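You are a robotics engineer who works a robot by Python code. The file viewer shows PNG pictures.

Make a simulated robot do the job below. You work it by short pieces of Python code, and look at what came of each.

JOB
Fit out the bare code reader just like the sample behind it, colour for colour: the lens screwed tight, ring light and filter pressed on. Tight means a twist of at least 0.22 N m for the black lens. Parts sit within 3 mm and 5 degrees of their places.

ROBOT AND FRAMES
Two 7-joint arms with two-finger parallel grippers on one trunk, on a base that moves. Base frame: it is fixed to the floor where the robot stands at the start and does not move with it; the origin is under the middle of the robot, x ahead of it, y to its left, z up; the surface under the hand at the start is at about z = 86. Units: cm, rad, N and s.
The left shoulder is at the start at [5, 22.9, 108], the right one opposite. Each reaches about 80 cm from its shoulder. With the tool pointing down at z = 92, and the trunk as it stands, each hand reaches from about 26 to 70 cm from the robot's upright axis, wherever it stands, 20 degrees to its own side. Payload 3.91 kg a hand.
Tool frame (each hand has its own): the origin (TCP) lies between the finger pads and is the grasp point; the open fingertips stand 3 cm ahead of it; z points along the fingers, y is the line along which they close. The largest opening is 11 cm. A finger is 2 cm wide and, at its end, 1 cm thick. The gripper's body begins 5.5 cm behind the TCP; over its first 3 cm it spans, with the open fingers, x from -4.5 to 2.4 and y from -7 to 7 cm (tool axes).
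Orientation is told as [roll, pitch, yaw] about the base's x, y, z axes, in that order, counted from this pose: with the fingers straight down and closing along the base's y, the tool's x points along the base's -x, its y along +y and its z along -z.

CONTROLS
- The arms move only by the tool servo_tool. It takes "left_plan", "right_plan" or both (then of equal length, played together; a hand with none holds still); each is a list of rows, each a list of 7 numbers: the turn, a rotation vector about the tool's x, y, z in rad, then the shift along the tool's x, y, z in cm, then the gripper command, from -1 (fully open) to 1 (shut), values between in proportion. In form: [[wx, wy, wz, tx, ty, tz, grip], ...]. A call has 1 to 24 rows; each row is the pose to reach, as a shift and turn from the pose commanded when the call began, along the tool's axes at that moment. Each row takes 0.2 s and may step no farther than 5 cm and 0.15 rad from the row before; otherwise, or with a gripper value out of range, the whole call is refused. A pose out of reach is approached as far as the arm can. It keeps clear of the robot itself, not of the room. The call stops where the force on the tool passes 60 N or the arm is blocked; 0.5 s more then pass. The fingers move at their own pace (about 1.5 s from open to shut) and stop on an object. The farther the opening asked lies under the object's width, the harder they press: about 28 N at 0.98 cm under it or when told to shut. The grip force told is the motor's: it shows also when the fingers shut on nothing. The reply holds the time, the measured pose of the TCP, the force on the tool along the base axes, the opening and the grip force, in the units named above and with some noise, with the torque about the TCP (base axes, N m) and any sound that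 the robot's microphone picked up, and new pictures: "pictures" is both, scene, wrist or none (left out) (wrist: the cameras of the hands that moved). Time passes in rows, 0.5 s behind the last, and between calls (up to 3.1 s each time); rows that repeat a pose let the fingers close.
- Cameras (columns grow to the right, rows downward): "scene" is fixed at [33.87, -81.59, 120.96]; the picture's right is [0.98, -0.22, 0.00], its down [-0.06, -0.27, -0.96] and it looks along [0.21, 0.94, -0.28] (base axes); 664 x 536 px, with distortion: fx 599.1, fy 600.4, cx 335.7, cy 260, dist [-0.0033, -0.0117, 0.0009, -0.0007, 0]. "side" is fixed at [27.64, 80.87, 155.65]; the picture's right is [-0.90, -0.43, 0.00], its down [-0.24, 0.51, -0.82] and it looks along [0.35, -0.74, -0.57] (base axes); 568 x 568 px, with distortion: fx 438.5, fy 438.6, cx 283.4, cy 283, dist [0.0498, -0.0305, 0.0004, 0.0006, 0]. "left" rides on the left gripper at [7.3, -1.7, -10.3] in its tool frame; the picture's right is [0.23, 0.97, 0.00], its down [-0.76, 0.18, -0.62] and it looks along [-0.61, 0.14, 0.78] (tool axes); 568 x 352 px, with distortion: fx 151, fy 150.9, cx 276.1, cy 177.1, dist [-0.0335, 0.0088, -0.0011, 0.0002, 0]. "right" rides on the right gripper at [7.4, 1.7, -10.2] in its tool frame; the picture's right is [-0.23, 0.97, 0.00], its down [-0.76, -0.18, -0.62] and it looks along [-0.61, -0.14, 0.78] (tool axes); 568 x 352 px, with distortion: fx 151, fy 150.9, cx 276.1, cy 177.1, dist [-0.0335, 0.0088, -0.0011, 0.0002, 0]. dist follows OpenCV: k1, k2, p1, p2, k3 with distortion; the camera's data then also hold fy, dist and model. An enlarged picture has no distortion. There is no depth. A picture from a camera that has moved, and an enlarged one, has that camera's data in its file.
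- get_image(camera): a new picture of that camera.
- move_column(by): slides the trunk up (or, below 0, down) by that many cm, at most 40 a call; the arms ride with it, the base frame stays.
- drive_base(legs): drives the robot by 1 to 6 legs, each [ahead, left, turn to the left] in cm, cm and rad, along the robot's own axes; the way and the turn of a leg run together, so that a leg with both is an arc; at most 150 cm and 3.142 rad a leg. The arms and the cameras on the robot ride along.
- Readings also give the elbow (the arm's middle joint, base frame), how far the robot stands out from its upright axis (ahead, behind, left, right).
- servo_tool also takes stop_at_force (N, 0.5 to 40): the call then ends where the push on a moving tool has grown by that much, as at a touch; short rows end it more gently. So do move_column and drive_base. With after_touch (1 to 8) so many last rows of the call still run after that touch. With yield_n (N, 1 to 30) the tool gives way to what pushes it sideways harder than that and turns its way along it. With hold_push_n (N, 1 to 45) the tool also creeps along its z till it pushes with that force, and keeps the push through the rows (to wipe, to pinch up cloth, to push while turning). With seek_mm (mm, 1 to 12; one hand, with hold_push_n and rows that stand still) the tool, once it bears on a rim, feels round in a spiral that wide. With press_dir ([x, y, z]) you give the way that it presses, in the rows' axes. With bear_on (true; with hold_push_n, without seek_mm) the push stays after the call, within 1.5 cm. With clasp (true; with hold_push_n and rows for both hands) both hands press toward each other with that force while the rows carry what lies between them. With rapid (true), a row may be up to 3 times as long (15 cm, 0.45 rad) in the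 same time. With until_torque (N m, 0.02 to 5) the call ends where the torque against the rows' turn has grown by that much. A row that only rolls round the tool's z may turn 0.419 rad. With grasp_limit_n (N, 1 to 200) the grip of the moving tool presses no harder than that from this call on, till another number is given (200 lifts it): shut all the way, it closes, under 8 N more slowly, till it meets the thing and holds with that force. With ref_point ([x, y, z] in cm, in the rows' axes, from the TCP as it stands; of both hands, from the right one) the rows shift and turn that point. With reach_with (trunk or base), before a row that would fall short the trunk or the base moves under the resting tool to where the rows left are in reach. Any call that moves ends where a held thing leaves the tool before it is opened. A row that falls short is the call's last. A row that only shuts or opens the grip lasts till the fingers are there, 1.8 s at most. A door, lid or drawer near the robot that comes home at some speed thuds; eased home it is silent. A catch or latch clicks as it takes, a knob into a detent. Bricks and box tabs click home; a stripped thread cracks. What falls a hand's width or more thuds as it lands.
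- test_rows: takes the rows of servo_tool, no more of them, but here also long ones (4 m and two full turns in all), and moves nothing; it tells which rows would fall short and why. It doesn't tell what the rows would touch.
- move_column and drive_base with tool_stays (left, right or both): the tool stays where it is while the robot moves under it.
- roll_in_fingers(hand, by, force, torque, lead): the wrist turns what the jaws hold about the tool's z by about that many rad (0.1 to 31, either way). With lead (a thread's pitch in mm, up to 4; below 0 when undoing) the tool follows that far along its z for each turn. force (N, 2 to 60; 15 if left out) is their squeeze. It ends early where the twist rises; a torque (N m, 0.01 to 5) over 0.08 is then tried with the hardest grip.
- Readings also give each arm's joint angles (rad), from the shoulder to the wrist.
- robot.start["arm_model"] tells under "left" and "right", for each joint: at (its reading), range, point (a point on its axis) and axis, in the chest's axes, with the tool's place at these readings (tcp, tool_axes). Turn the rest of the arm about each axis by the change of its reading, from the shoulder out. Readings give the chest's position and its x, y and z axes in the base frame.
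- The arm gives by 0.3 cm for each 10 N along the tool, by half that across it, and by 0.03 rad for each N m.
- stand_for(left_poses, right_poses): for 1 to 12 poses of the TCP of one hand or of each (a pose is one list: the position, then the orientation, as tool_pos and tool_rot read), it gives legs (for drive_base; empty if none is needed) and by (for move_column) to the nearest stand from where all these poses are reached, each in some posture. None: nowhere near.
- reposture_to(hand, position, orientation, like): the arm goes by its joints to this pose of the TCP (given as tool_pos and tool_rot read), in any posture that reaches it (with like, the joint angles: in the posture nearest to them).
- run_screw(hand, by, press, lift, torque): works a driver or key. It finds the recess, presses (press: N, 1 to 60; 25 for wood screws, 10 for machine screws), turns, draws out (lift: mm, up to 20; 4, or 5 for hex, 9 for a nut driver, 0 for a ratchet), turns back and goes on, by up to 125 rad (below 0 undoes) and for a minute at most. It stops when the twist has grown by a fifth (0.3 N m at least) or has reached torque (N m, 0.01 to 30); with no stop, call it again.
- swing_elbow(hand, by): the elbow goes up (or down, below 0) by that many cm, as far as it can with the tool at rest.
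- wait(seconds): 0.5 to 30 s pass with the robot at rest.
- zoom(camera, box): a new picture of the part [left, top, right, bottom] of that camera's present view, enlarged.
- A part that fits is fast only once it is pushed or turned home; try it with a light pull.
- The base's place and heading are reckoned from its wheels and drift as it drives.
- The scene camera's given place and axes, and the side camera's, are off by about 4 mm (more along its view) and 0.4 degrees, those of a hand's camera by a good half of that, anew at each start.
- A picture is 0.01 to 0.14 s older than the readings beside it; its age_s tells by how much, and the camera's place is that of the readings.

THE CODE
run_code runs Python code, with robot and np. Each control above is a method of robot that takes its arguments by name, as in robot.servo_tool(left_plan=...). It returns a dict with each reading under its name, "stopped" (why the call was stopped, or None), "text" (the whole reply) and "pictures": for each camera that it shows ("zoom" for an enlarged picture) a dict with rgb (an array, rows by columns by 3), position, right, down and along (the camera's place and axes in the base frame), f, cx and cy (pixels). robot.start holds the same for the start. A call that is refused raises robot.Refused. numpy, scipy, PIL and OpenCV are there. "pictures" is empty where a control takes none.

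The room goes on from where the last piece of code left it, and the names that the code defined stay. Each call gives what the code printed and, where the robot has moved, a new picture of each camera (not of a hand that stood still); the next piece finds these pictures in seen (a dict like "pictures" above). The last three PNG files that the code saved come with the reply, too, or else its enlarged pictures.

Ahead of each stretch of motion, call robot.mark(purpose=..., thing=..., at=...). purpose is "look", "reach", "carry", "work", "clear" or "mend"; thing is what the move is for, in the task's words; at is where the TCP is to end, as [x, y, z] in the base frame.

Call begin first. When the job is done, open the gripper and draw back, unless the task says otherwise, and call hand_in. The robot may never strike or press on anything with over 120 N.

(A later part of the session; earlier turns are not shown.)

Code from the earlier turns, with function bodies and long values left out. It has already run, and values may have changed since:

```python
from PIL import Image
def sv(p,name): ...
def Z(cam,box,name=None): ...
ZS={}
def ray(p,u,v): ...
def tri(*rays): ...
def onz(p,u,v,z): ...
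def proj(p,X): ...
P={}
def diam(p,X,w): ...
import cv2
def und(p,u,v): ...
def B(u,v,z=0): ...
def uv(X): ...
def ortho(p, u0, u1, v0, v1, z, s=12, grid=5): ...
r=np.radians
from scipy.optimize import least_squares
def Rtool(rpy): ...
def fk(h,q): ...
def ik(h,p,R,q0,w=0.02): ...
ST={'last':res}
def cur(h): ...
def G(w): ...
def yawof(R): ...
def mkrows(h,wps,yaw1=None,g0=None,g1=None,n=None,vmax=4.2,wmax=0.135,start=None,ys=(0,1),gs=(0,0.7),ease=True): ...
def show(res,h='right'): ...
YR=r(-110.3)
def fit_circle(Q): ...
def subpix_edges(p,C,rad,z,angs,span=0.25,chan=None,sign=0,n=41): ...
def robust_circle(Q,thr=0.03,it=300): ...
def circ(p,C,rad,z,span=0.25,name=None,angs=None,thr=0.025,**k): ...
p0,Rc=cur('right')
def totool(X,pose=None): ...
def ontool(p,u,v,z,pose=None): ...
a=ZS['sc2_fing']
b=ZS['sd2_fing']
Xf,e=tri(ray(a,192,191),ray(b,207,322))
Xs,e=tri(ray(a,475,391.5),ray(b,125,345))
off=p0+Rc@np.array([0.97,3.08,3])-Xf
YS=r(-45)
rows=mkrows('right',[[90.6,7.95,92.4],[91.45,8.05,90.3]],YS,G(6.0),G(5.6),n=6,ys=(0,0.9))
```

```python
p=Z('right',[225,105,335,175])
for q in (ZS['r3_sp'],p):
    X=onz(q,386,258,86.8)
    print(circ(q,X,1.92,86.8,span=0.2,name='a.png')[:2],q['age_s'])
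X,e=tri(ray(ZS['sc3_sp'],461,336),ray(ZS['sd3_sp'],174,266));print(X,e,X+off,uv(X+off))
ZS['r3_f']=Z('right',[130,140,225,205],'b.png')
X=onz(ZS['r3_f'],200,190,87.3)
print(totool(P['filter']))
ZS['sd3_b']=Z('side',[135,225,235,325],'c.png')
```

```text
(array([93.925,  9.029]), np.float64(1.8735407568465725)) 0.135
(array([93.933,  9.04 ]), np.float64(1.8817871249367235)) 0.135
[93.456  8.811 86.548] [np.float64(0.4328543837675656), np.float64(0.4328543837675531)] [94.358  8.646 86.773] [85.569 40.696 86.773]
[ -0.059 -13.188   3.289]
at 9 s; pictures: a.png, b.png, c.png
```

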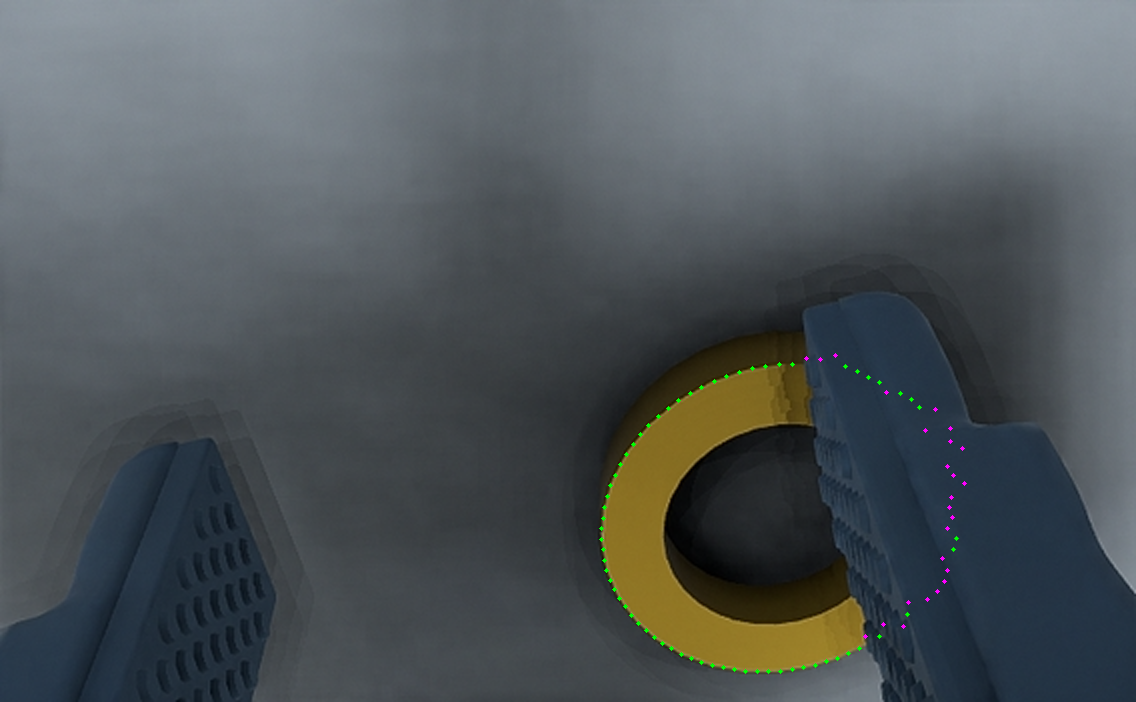

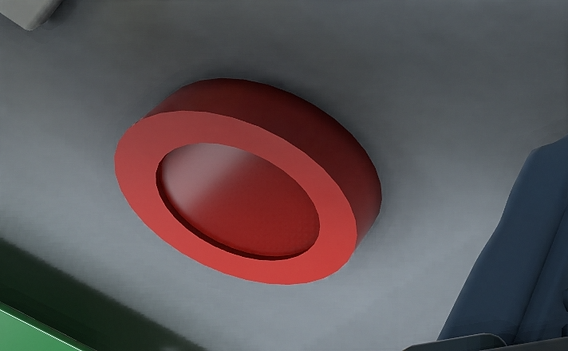

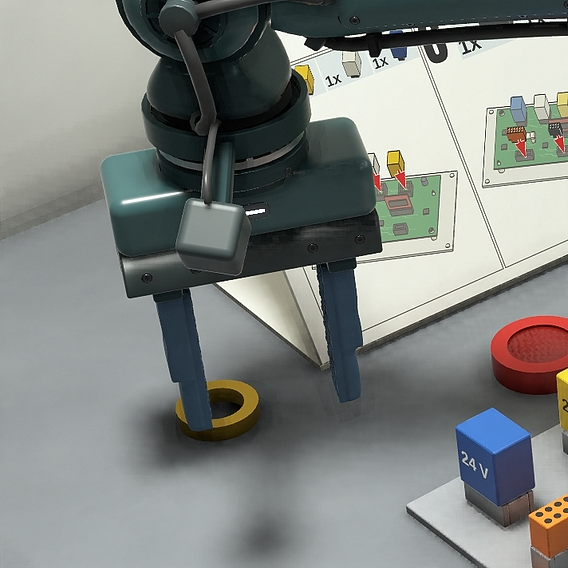

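```python
YS=r(-68)
rows=mkrows('right',[[93.6,8.55,90.4],[94.28,8.7,90.1],[94.3,8.7,89.15]],YS,G(5.7),G(5.6),n=7,ys=(0,0.85))
print(np.array(rows))
print(robot.test_rows(right_plan=rows)['text'])
l=ST['last'];ch=np.array(l['chest position']);Ch=np.array(l['chest axes']).T
q,e=ik('right',Ch.T@(np.array([94.3,8.7,89.15])-ch),Ch.T@Rtool([0,0,YS]),np.array(l['right_joint angles']));print(q,e)
```

```text
[[-0.    -0.     0.029 -0.15   0.22  -0.02  -0.033]
 [-0.    -0.     0.106 -0.527  0.78  -0.054 -0.029]
 [-0.    -0.     0.194 -0.94   1.402 -0.069 -0.025]
 [-0.    -0.001  0.281 -1.338  2.008 -0.07  -0.022]
 [-0.    -0.001  0.369 -1.69   2.557  0.252 -0.018]
 [-0.    -0.001  0.404 -1.703  2.569  0.858 -0.018]
 [-0.    -0.001  0.404 -1.704  2.57   1.178 -0.018]]
every row is in reach
[ 1.671  0.302 -1.921  0.572 -1.248  1.481 -1.707] 2.3830283715796344e-05
at 9 s; pictures: scene, side
```

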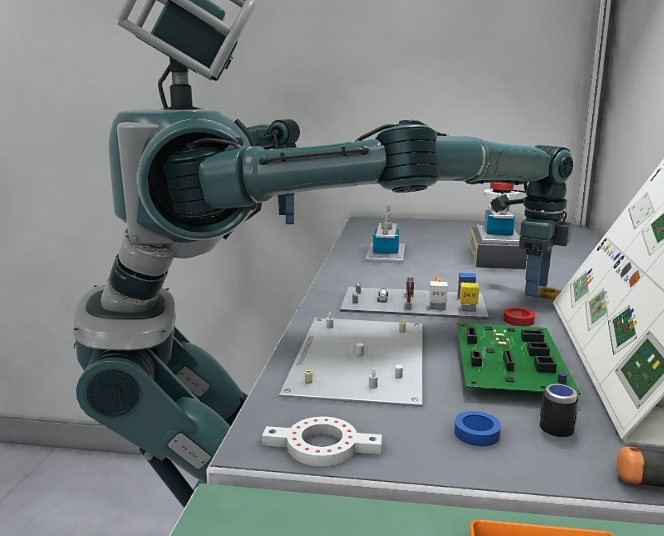

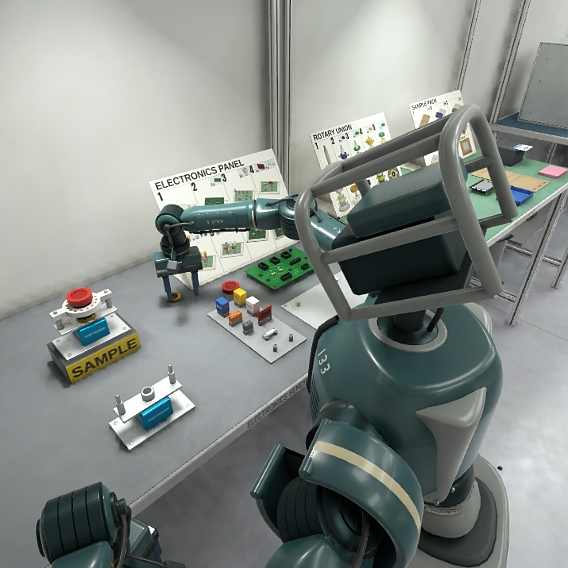

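```python
print(ZS['r3_sp']['position'],ZS['r3_f']['position'],totool(ZS['r3_sp']['position']),totool(ZS['r3_f']['position']))
robot.mark(purpose="reach",thing="yellow spacer ring",at=[94.3,8.7,89.15])
rows=mkrows('right',[[93.6,8.55,90.4],[94.28,8.7,90.1],[94.3,8.7,89.17]],YS,G(5.7),G(5.6),n=7,ys=(0,0.85),start=(np.array([91.42,8.05,90.3]),Rtool([0,0,r(-45)])))
show(robot.servo_tool(right_plan=rows,stop_at_force=6))
pose4=cur('right')
ZS['r4_sp']=Z('right',[225,105,335,175],'a.png')
ZS['sc4_sp']=Z('scene',[510,255,580,312],'b.png')
ZS['sd4_sp']=Z('side',[145,265,205,325],'c.png')
```

```text
[ 87.32  14.65 100.49] [ 87.32  14.65 100.49] [  7.452   1.863 -10.153] [  7.452   1.863 -10.153]
t: 11.1
right_tool_pos: [94.38, 8.46, 89.17]
right_tool_rot: [-0.002, -0.002, -1.191]
right_ft_force: [0.0, -0.3, 0.0]
right_wrist_torque: [0.02, 0.02, -0.01]
right_width: 5.68
right_gripper_force: 0.2
right_joint angles: [1.669, 0.297, -1.916, 0.559, -1.255, 1.485, -1.71]
right_elbow: [64.63, 3.12, 110.13]
right joints allow a turn about the tool's z of: [4.712, -1.222]
robot x, y, heading: [29.57, 33.6, 0.011]
chest position: [29.43, 33.15, 107.87]
at 11 s; pictures: scene, right, side, a.png, b.png, c.png
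```

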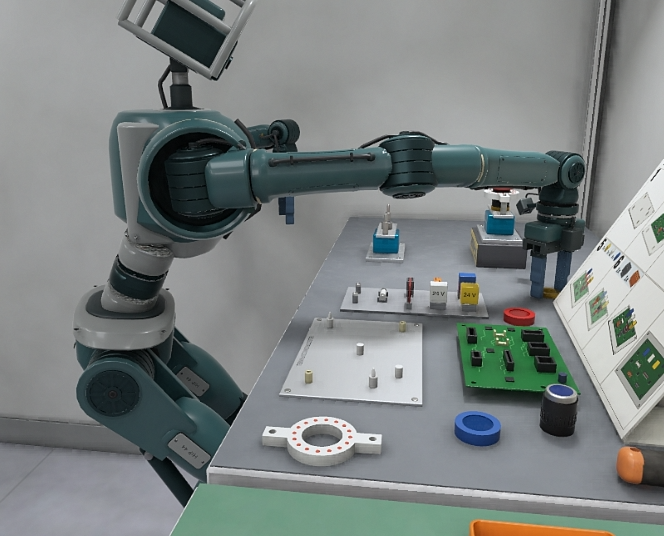

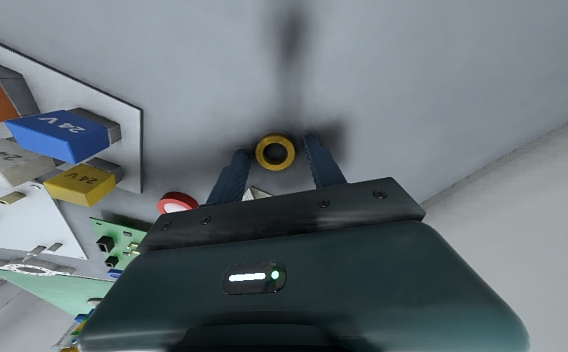

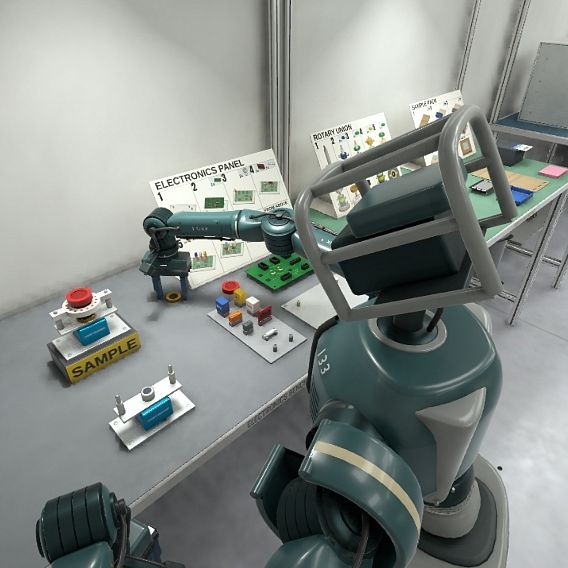

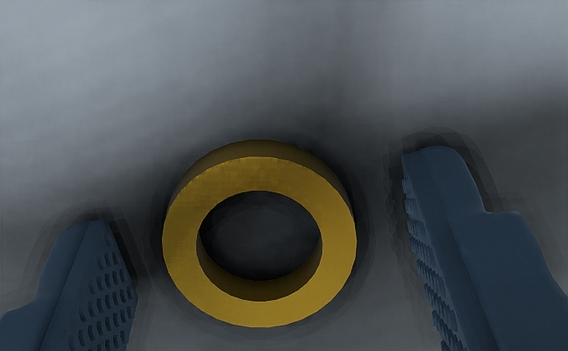

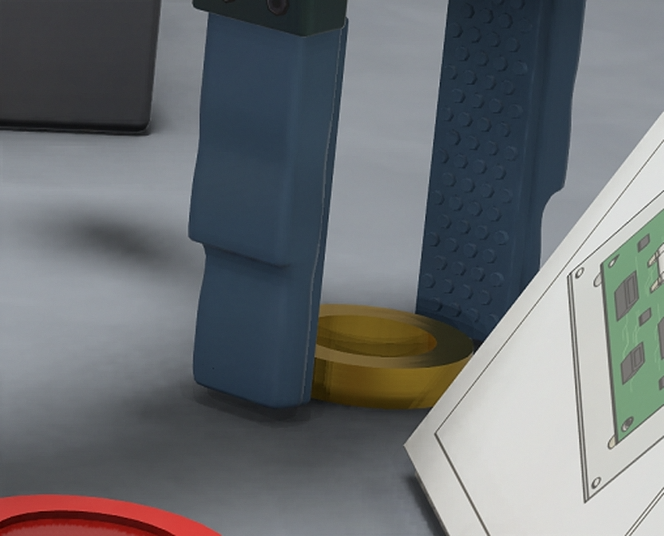

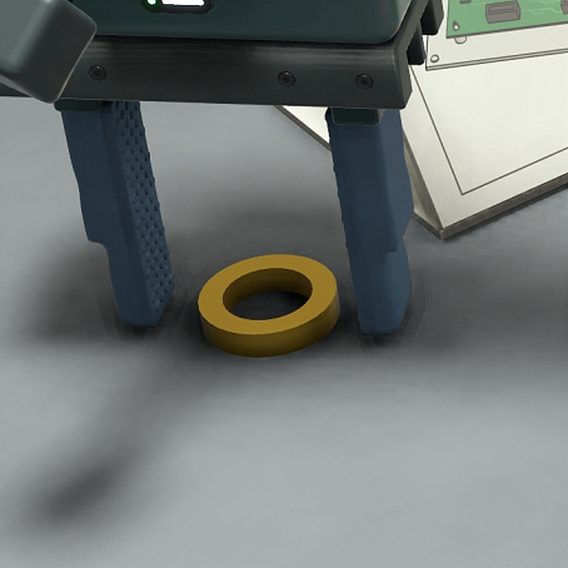

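```python
CR=np.array([[-0.2265,0.974,-0.001],[-0.761,-0.1775,-0.6235],[-0.6075,-0.140,0.782]])
uu,_,vt=np.linalg.svd(CR);CR=uu@vt
CP0=np.array([7.4,1.7,-10.2]);DC=np.zeros(3)
def tcam(p):
    q=dict(p);q.update(position=CP0+DC,right=CR[0],down=CR[1],along=CR[2]);return q
def f(d):
    global DC;DC=d;out=[]
    for k,px,X in (('r2_fl',(346,186),(0.96,-3.08,3)),('r2_fl',(397,308),(-0.96,-3.08,3)),('r2_fr',(207,120),(0.96,3.08,3))):
        out+=list(proj(tcam(ZS[k]),X)-px)
    return np.array(out)
s=least_squares(f,np.zeros(3));DC=s.x;print(DC,s.fun)
t=tcam(ZS['r4_sp'])
for z in (2.2,2.37,2.5):
    X=onz(t,260,243,z)
    print(z,circ(t,X,1.9,z,span=0.2,name='a.png')[:2],circ(t,X,1.23,z,span=0.15,name='b.png')[:2])
```

```text
[-0.298  0.003 -0.156] [ 0.27  -0.235 -0.417 -0.058  0.109  0.272]
2.2 (array([ 0.057, -0.024]), np.float64(1.856975959070646)) (array([ 0.056, -0.027]), np.float64(1.2089305587641355))
2.37 (array([-0.039, -0.048]), np.float64(1.882122209135024)) (array([-0.039, -0.05 ]), np.float64(1.2253139784006408))
2.5 (array([-0.111, -0.065]), np.float64(1.9013520739865535)) (array([-0.112, -0.068]), np.float64(1.2378419919905894))
at 11 s; pictures: a.png, b.png
```

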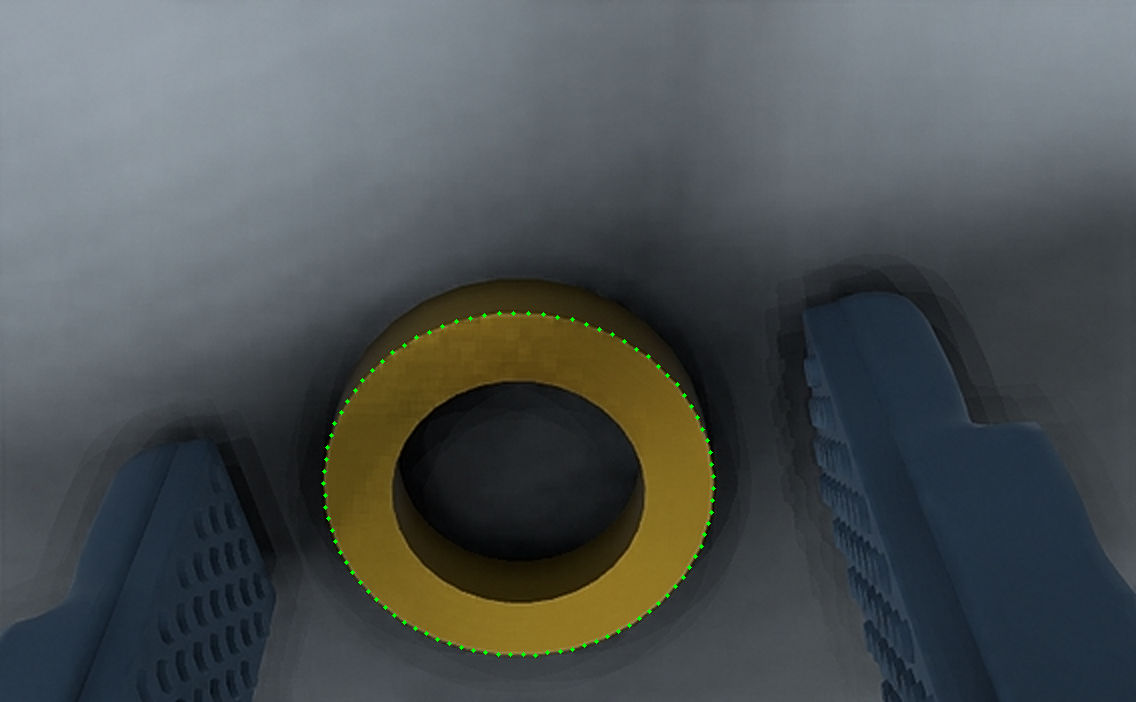

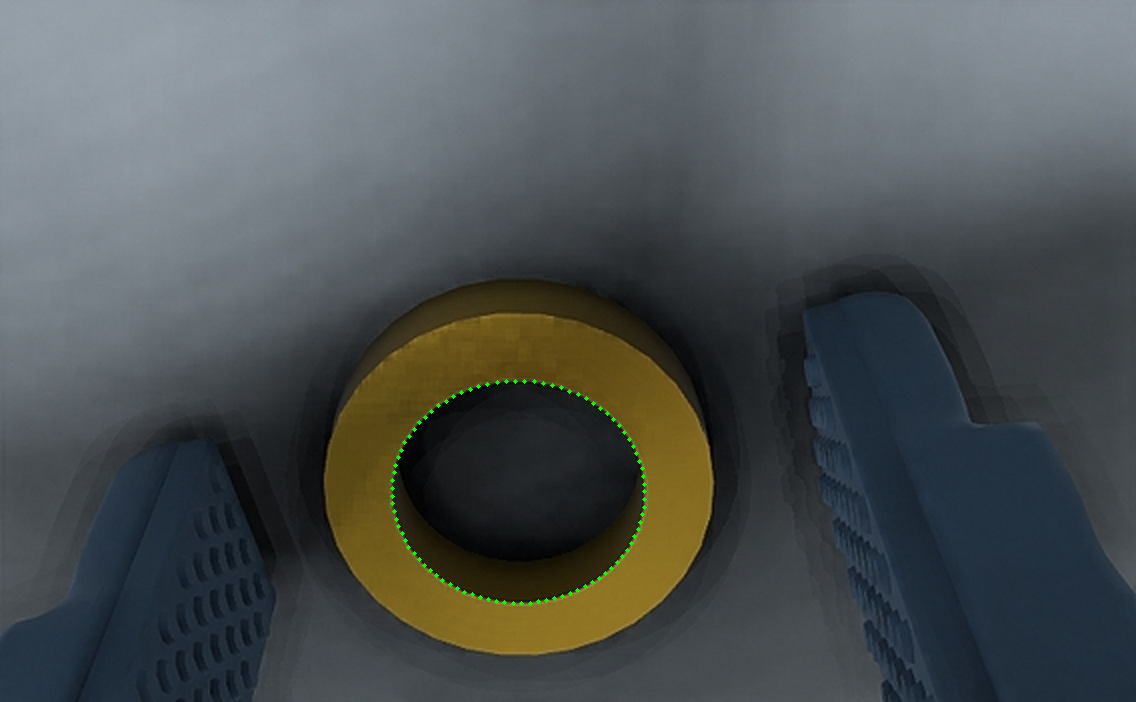

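```python
def hold(g,n=1,**k): return robot.servo_tool(right_plan=[[0,0,0,0,0,0,g]]*n,**k)
robot.mark(purpose="reach",thing="yellow spacer ring",at=[94.3,8.6,89.17])
show(hold(1.0,1,grasp_limit_n=18))
w=ST['last']['right_width']
ZS['r5_sp']=Z('right',[225,105,335,175])
if 3.3<w<4.0 and ST['last']['right_gripper_force']>8:
    BOSS=np.array([74.27,41.5,93.4])
    robot.mark(purpose="carry",thing="yellow spacer ring",at=[74.27,41.5,95.1])
    rows=mkrows('right',[[93.6,9.3,93.0],B(69,48,101.5),B(56.5,62.5,102),[74.27,41.5,100],[74.27,41.5,97.7]],YR,1.0,vmax=3.6,ys=(0.05,0.8))
    print(len(rows),robot.test_rows(right_plan=rows)['text'])
    show(robot.servo_tool(right_plan=rows))
    pose6=cur('right')
    ZS['r6']=Z('right',[225,100,335,170],'a.png')
    ZS['sc6']=Z('scene',[350,190,425,250],'b.png')
    ZS['sd6']=Z('side',[110,355,190,435],'c.png')
```

```text
t: 12.1
right_tool_pos: [94.28, 8.6, 89.2]
right_tool_rot: [-0.002, -0.002, -1.191]
right_ft_force: [-1.0, -0.6, -0.1]
right_mean force: [0.06, -0.17, 0.11]
right_wrist_torque: [0.02, 0.04, -0.05]
right_width: 3.7
right_gripper_force: 11.6
right_joint angles: [1.669, 0.297, -1.916, 0.559, -1.255, 1.485, -1.709]
right_elbow: [64.75, 3.29, 110.04]
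right joints allow a turn about the tool's z of: [4.712, -1.222]
robot x, y, heading: [29.57, 33.6, 0.011]
chest position: [29.44, 33.16, 107.86]
18 every row is in reach
t: 16.0
right_tool_pos: [74.02, 41.51, 97.79]
right_tool_rot: [0.0, 0.004, -1.921]
right_ft_force: [0.3, 0.2, -0.2]
right_wrist_torque: [-0.03, 0.0, 0.01]
right_width: 3.67
right_gripper_force: 16.6
right_joint angles: [2.023, -0.051, -1.892, 1.295, -1.035, 1.393, 0.014]
right_elbow: [62.6, 13.95, 121.01]
right joints allow a turn about the tool's z of: [3.316, -2.967]
robot x, y, heading: [29.57, 33.6, 0.011]
chest position: [29.18, 33.21, 108.11]
at 16 s; pictures: scene, right, side, a.png, b.png, c.png
```

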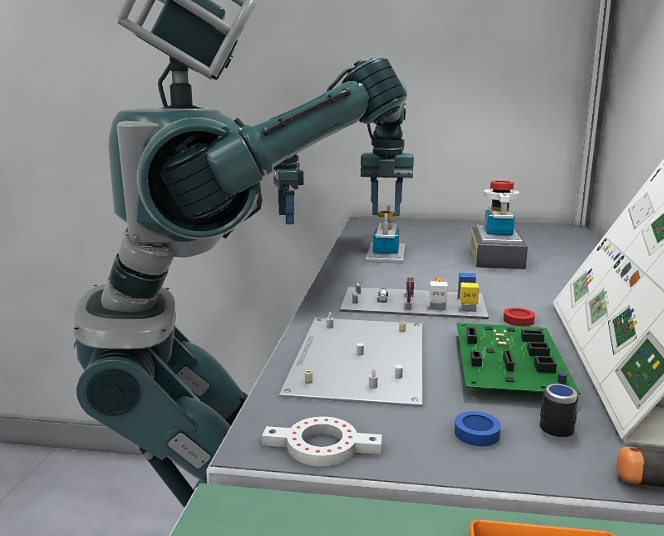

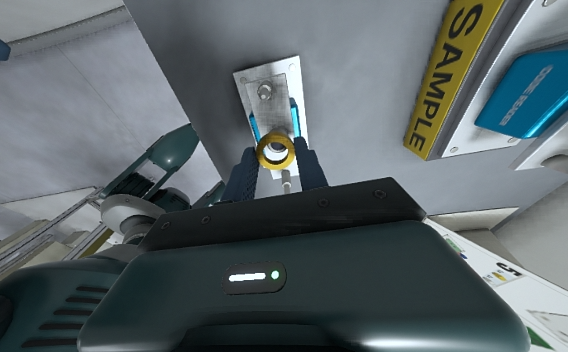

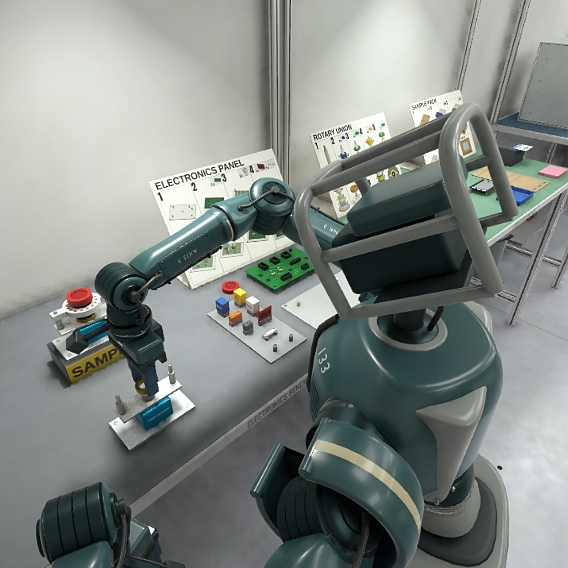

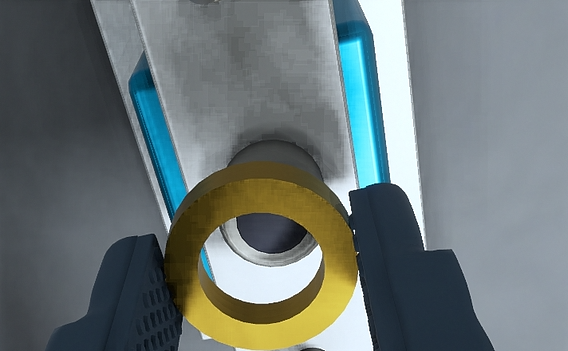

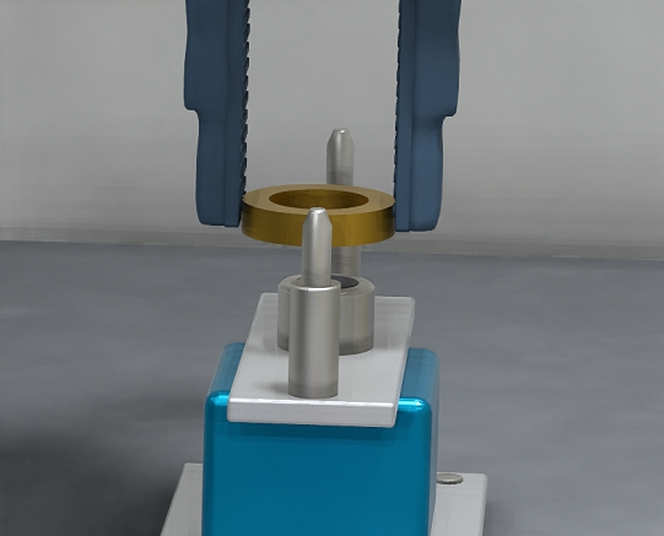

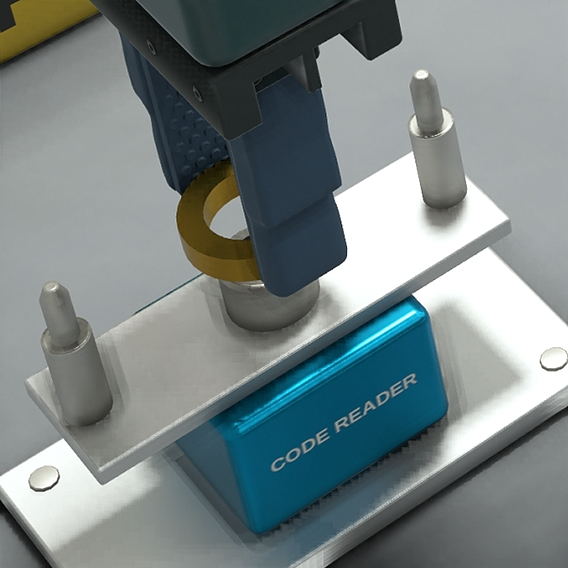

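```python
def px2plane(p,px,z):
    d=np.array(p['along'])+np.outer((px[:,0]-p['cx'])/p['f'],p['right'])+np.outer((px[:,1]-p['cy'])/p['f'],p['down'])
    o=np.array(p['position']);return o+d*((z-o[2])/d[:,2])[:,None]
def drawc(p,circles,name,sc=2,pts=(),gamma=1.0):
    im=np.clip((p['rgb']/255.)**gamma*255,0,255).astype(np.uint8)
    im=cv2.resize(im,None,fx=sc,fy=sc,interpolation=cv2.INTER_CUBIC)
    for C,rad in circles:
        a=np.linspace(0,2*np.pi,60,endpoint=False)
        q=proj(p,np.c_[C[0]+rad*np.cos(a),C[1]+rad*np.sin(a),np.full(len(a),C[2])])
        for x in q: cv2.circle(im,(int(round((x[0]+.5)*sc-.5)),int(round((x[1]+.5)*sc-.5))),1,(0,255,0),-1)
    for X in pts:
        x=proj(p,X);cv2.drawMarker(im,(int(round((x[0]+.5)*sc-.5)),int(round((x[1]+.5)*sc-.5))),(255,0,255),cv2.MARKER_CROSS,10,1)
    Image.fromarray(im).save(name)
t=tcam(ZS['r6'])
print('spacer in tool',circ(t,[0,0],1.88,2.37,span=0.2)[:2],circ(t,[0,0],1.225,2.37,span=0.15)[:2])
ZS['r6_n']=Z('right',[225,50,320,120],'a.png')
ZS['r6_f']=Z('right',[240,135,335,200],'b.png')
for k in ('r6_n','r6_f'): Image.fromarray(ZS[k]['rgb']).resize((1136,702),Image.BICUBIC).save('a.png' if k=='r6_n' else 'b.png')
Image.fromarray(ZS['sc6']['rgb'][100:420,180:480]).resize((900,960),Image.BICUBIC).save('c.png')
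```

```text
spacer in tool (array([ 0.008, -0.007]), np.float64(1.8857088285465835)) (array([ 0.007, -0.002]), np.float64(1.2296151320508344))
at 16 s; pictures: a.png, b.png, c.png
```

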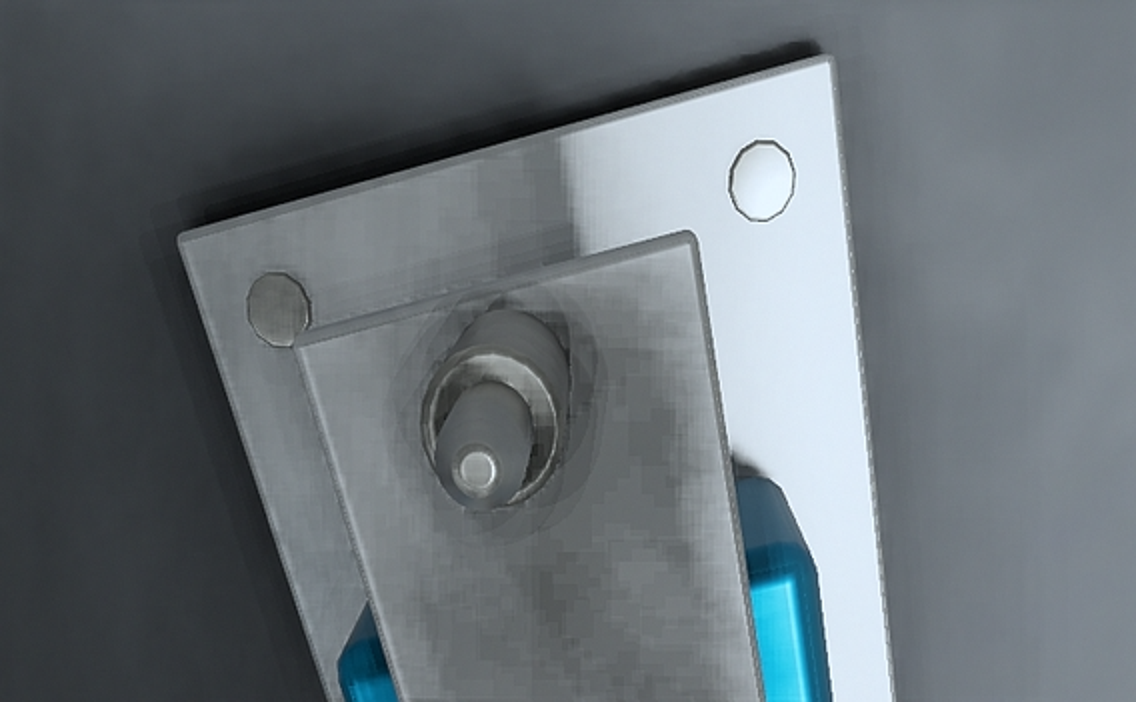

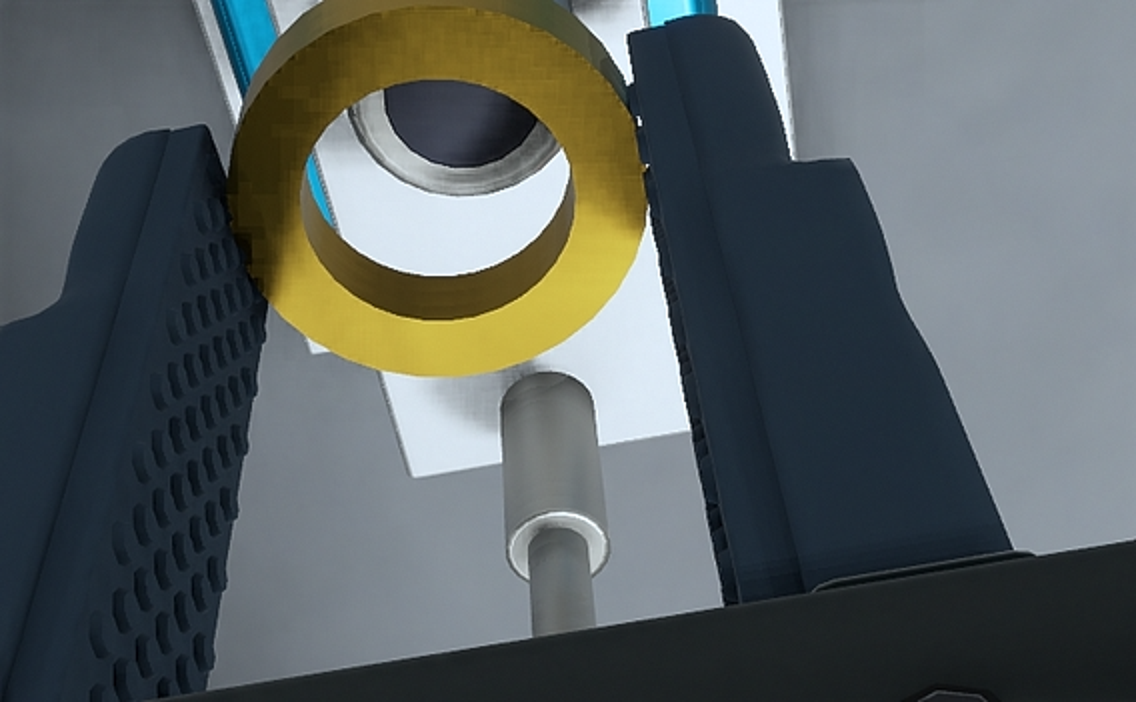

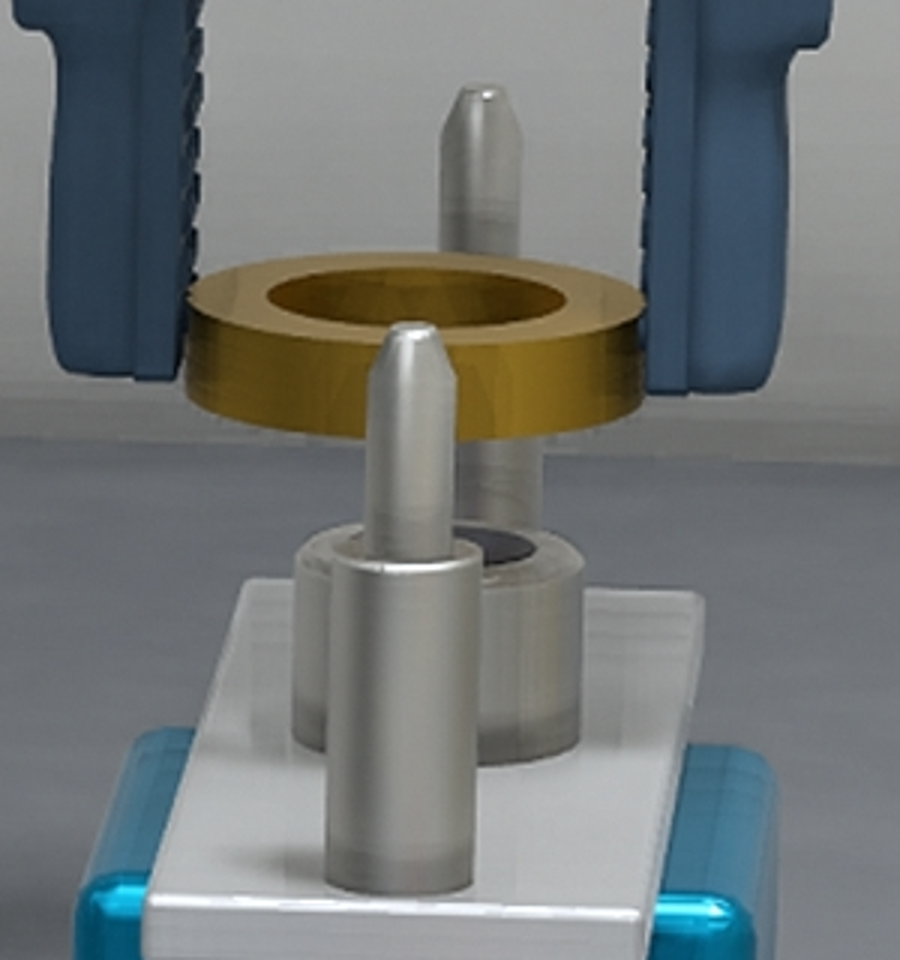

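```python
sc6=ZS['sc6'];sd6=ZS['sd6']
def c3(x,y): return (180+(x+.5)/3-.5,100+(y+.5)/3-.5)
# shift fixed cameras so that they agree at the reader (split the residual)
Xb,e=tri(ray(sc6,*c3(413,327)),ray(sd6,419,74));
def gap(p,px,X):
    o,d=ray(p,*px);return X-(o+d*((X-o)@d))
SH={'scene':gap(sc6,c3(413,327),Xb),'side':gap(sd6,(419,74),Xb)}
def fcam(p):
    q=dict(p);k='scene' if p['position'][1]<0 else 'side';q['position']=np.array(p['position'])+SH[k];return q
a=fcam(sc6);b=fcam(sd6)
F={}
F['pin-']=tri(ray(a,*c3(413,327)),ray(b,419,74));F['pin+']=tri(ray(a,*c3(481,89)),ray(b,51,286))
F['post-']=tri(ray(a,*c3(407,553)),ray(b,432,123))
F['boss']=tri(ray(a,*c3(440,547)),ray(fcam(ZS['sd_reader']),266,202))
for k,v in F.items(): print(k,v[0],np.round(v[1],3))
bz=F['boss'][0]
Cb,rb,px=circ(fcam(ZS['sd_reader']),bz,0.8,bz[2],span=0.12);print('disc',Cb,rb,len(px))
# spacer top centre: scene ray + side arc
o,d=ray(a,*c3(417,297))
best=[]
for z in np.arange(94.6,95.8,0.1):
    X=o+d*(z-o[2])/d[2]
    best.append((z,X))
angs=np.radians(np.linspace(-10,130,50))
z=95.2
for it in range(3):
    C,rs,px=circ(b,bz,1.886,z,span=0.3,angs=angs,name='a.png')
    Q=px2plane(b,px,z)
    s=least_squares(lambda c:np.linalg.norm(Q[:,:2]-c,axis=1)-1.886,C)
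    Xs,e=tri((o,d),ray(b,*proj(b,[*s.x,z])));z=Xs[2];print('spacer',Xs,e,rs,len(px))
p0,Rc=pose6
print('boss in tool (fixed cams)',Rc.T@(np.r_[Cb,bz[2]]-Xs)+[0.008,-0.005,2.37])
for k in ('pin-','pin+','post-'): print(k,Rc.T@(F[k][0]-Xs)+[0.008,-0.005,2.37])
```

```text
pin- [71.632 36.744 95.989] [0. 0.]
pin+ [75.261 46.395 95.989] [0.034 0.034]
post- [71.594 36.692 94.162] [0.019 0.019]
boss [73.448 41.52  93.128] [0.039 0.039]
disc [73.475 41.552] 0.7930024550723145 90
spacer [73.217 41.634 95.204] [np.float64(0.016906176692014874), np.float64(0.016906176692003578)] 1.8772948020095248 43
spacer [73.217 41.633 95.204] [np.float64(0.01689580134080883), np.float64(0.016895801340821196)] 1.8772220066982246 43
spacer [73.217 41.633 95.204] [np.float64(0.01689587542316233), np.float64(0.01689587542318107)] 1.8772225987601532 43
boss in tool (fixed cams) [0.012 0.265 4.446]
pin- [-5.125  0.183  1.565]
pin+ [5.185 0.281 1.606]
post- [-5.195  0.166  3.392]
at 16 s; pictures: a.png
```

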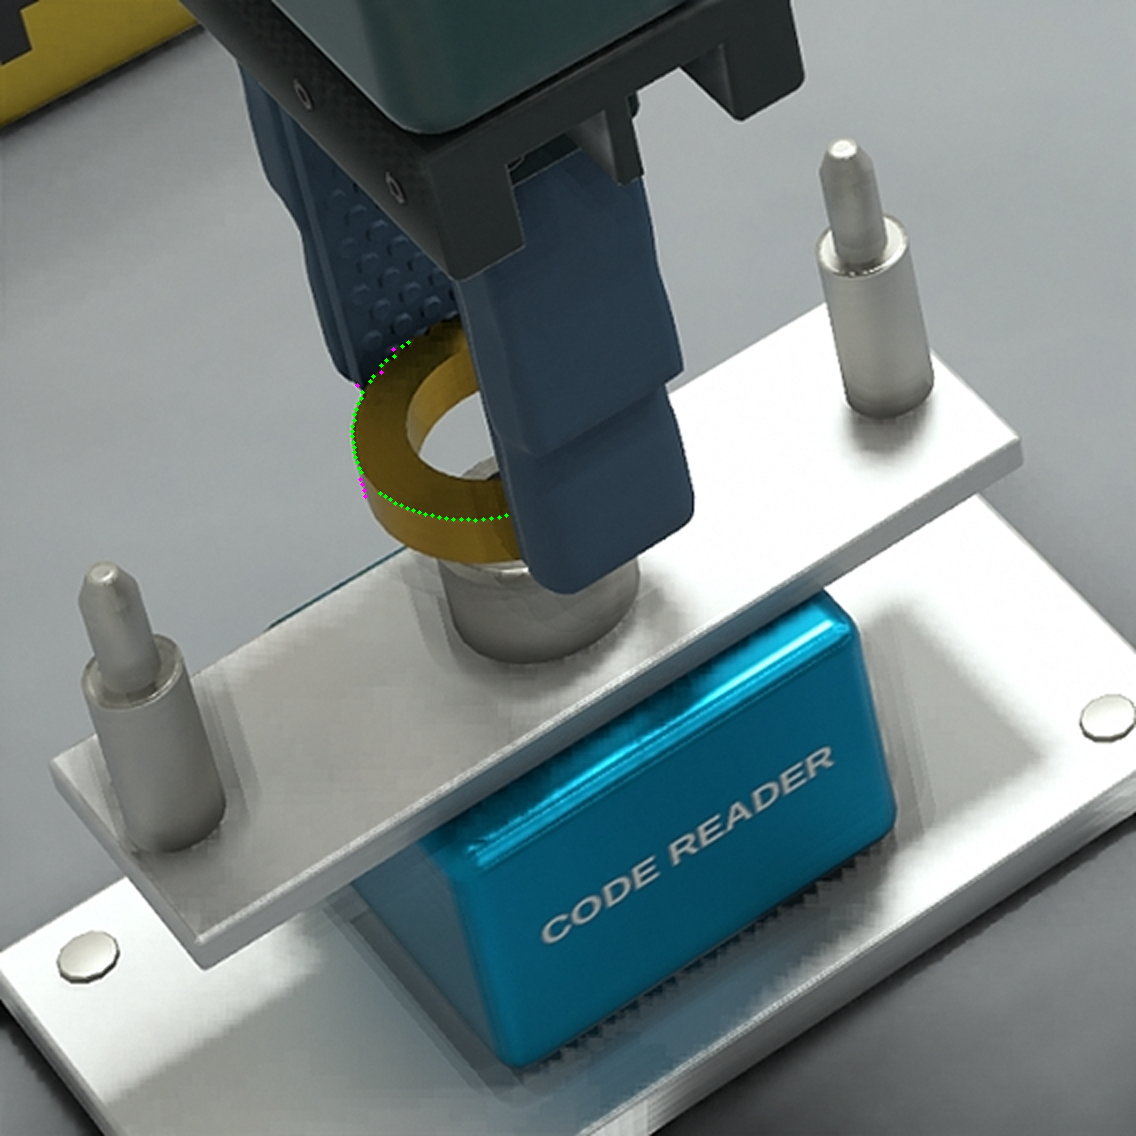

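```python
tn=tcam(ZS['r6_n']);tf=tcam(ZS['r6_f'])
print('pin+',onz(tn,238.8,233.8,1.6),'post+',onz(tn,246.8,216,3.42),'post-',onz(tf,279,274,3.39))
print('post+ fit',circ(tn,[5.17,0.28],0.6,3.42,span=0.08,name='a.png')[:2])
print('post- fit',circ(tf,[-5.17,0.18],0.6,3.39,span=0.08,name='b.png')[:2])
print('disc',circ(tf,[0,0.25],0.79,4.45,span=0.12,angs=np.radians(np.linspace(110,260,40)),name='c.png')[:2])
drawc(tf,[([0.02,0.24,4.45],0.79),([0.02,0.24,4.6],1.18),([-5.15,0.18,3.39],0.6)],'c.png')
```

```text
pin+ [5.21 0.33 1.6 ] post+ [5.146 0.323 3.42 ] post- [-5.207  0.189  3.39 ]
post+ fit (array([5.153, 0.276]), np.float64(0.5695598330012974))
post- fit (array([-5.206,  0.179]), np.float64(0.5515066665403787))
disc (array([-0.033,  0.243]), np.float64(0.7658917541776641))
at 16 s; pictures: a.png, b.png, c.png
```

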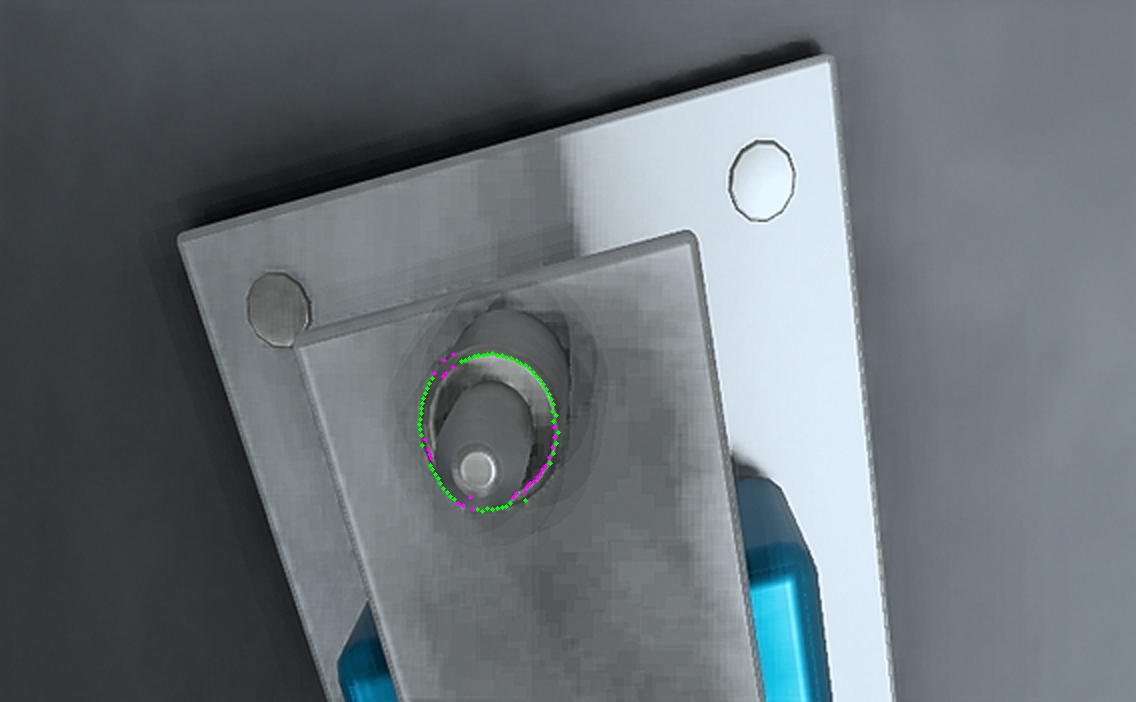

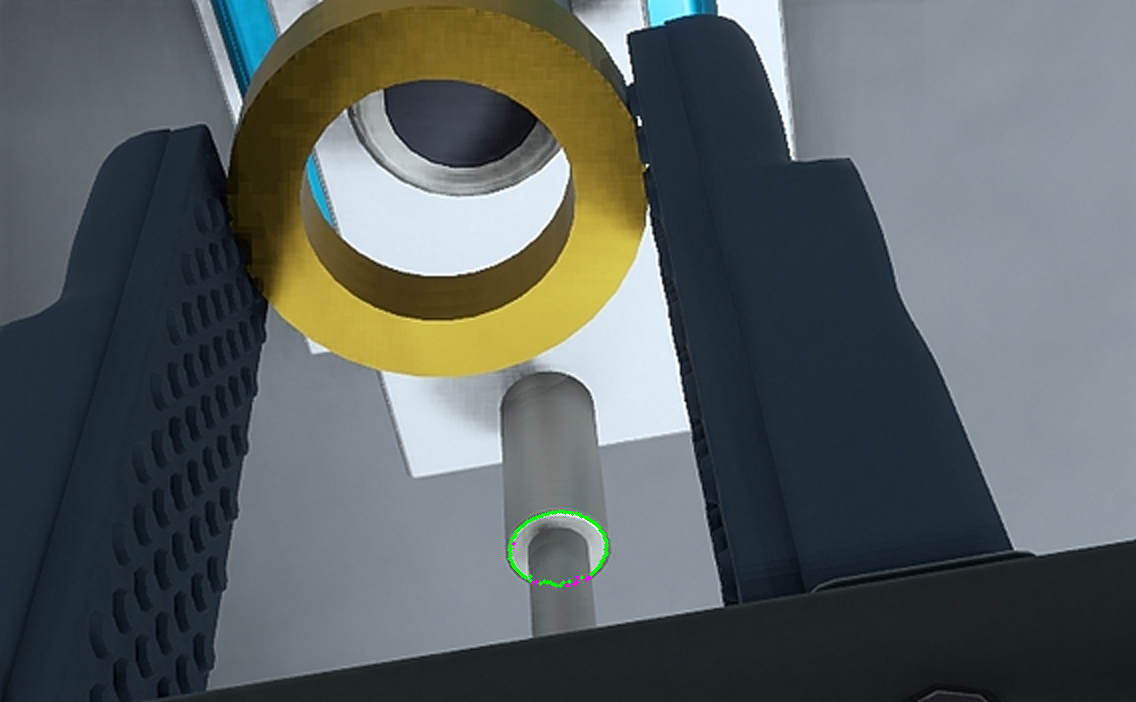

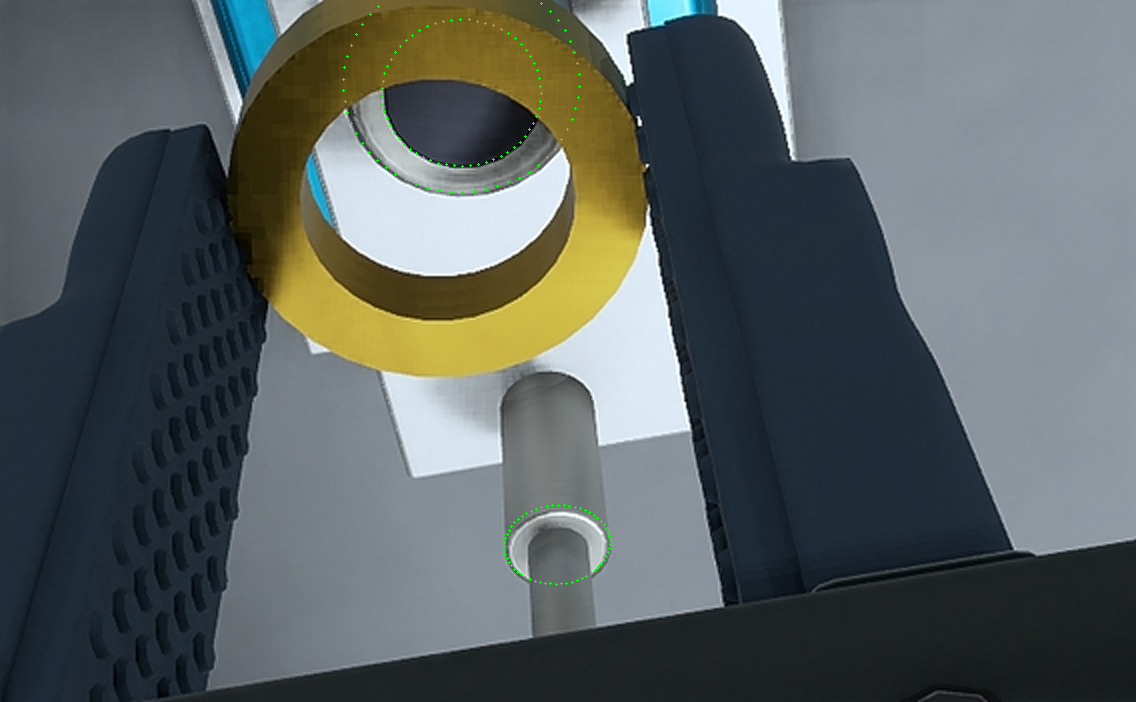

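```python
robot.mark(purpose="carry",thing="yellow spacer ring",at=[74.26,41.42,94.95])
rows=[[0,0,0,-0.005,0.2,0.35,1],[0,0,0,-0.005,0.255,0.7,1]]+[[0,0,0,-0.005,0.255,z,1] for z in (1.0,1.3,1.6,1.95,2.3,2.55,2.75,2.9,3.0)]
show(robot.servo_tool(right_plan=rows,stop_at_force=5))
pose7=cur('right')
ZS['r7']=Z('right',[225,100,335,170],'a.png')
ZS['sc7']=Z('scene',[350,190,425,250],'b.png')
ZS['sd7']=Z('side',[110,355,190,435],'c.png')
```

```text
t: 19.1
right_tool_pos: [74.28, 41.55, 94.86]
right_tool_rot: [-0.002, 0.006, -1.922]
right_ft_force: [-0.6, 1.3, -0.7]
right_wrist_torque: [-0.01, 0.02, -0.04]
right_width: 3.67
right_gripper_force: 16.6
right_joint angles: [1.976, -0.051, -1.92, 1.312, -1.07, 1.342, 0.021]
right_elbow: [63.28, 13.82, 119.86]
right joints allow a turn about the tool's z of: [3.316, -2.967]
robot x, y, heading: [29.57, 33.6, 0.011]
chest position: [29.17, 33.2, 108.11]
stopped in row 11 (right hand): the force on the tool changed by as much as was asked; the commanded pose now lies on the row's line, as far along as the tool got
at 19 s; pictures: scene, right, side, a.png, b.png, c.png
```

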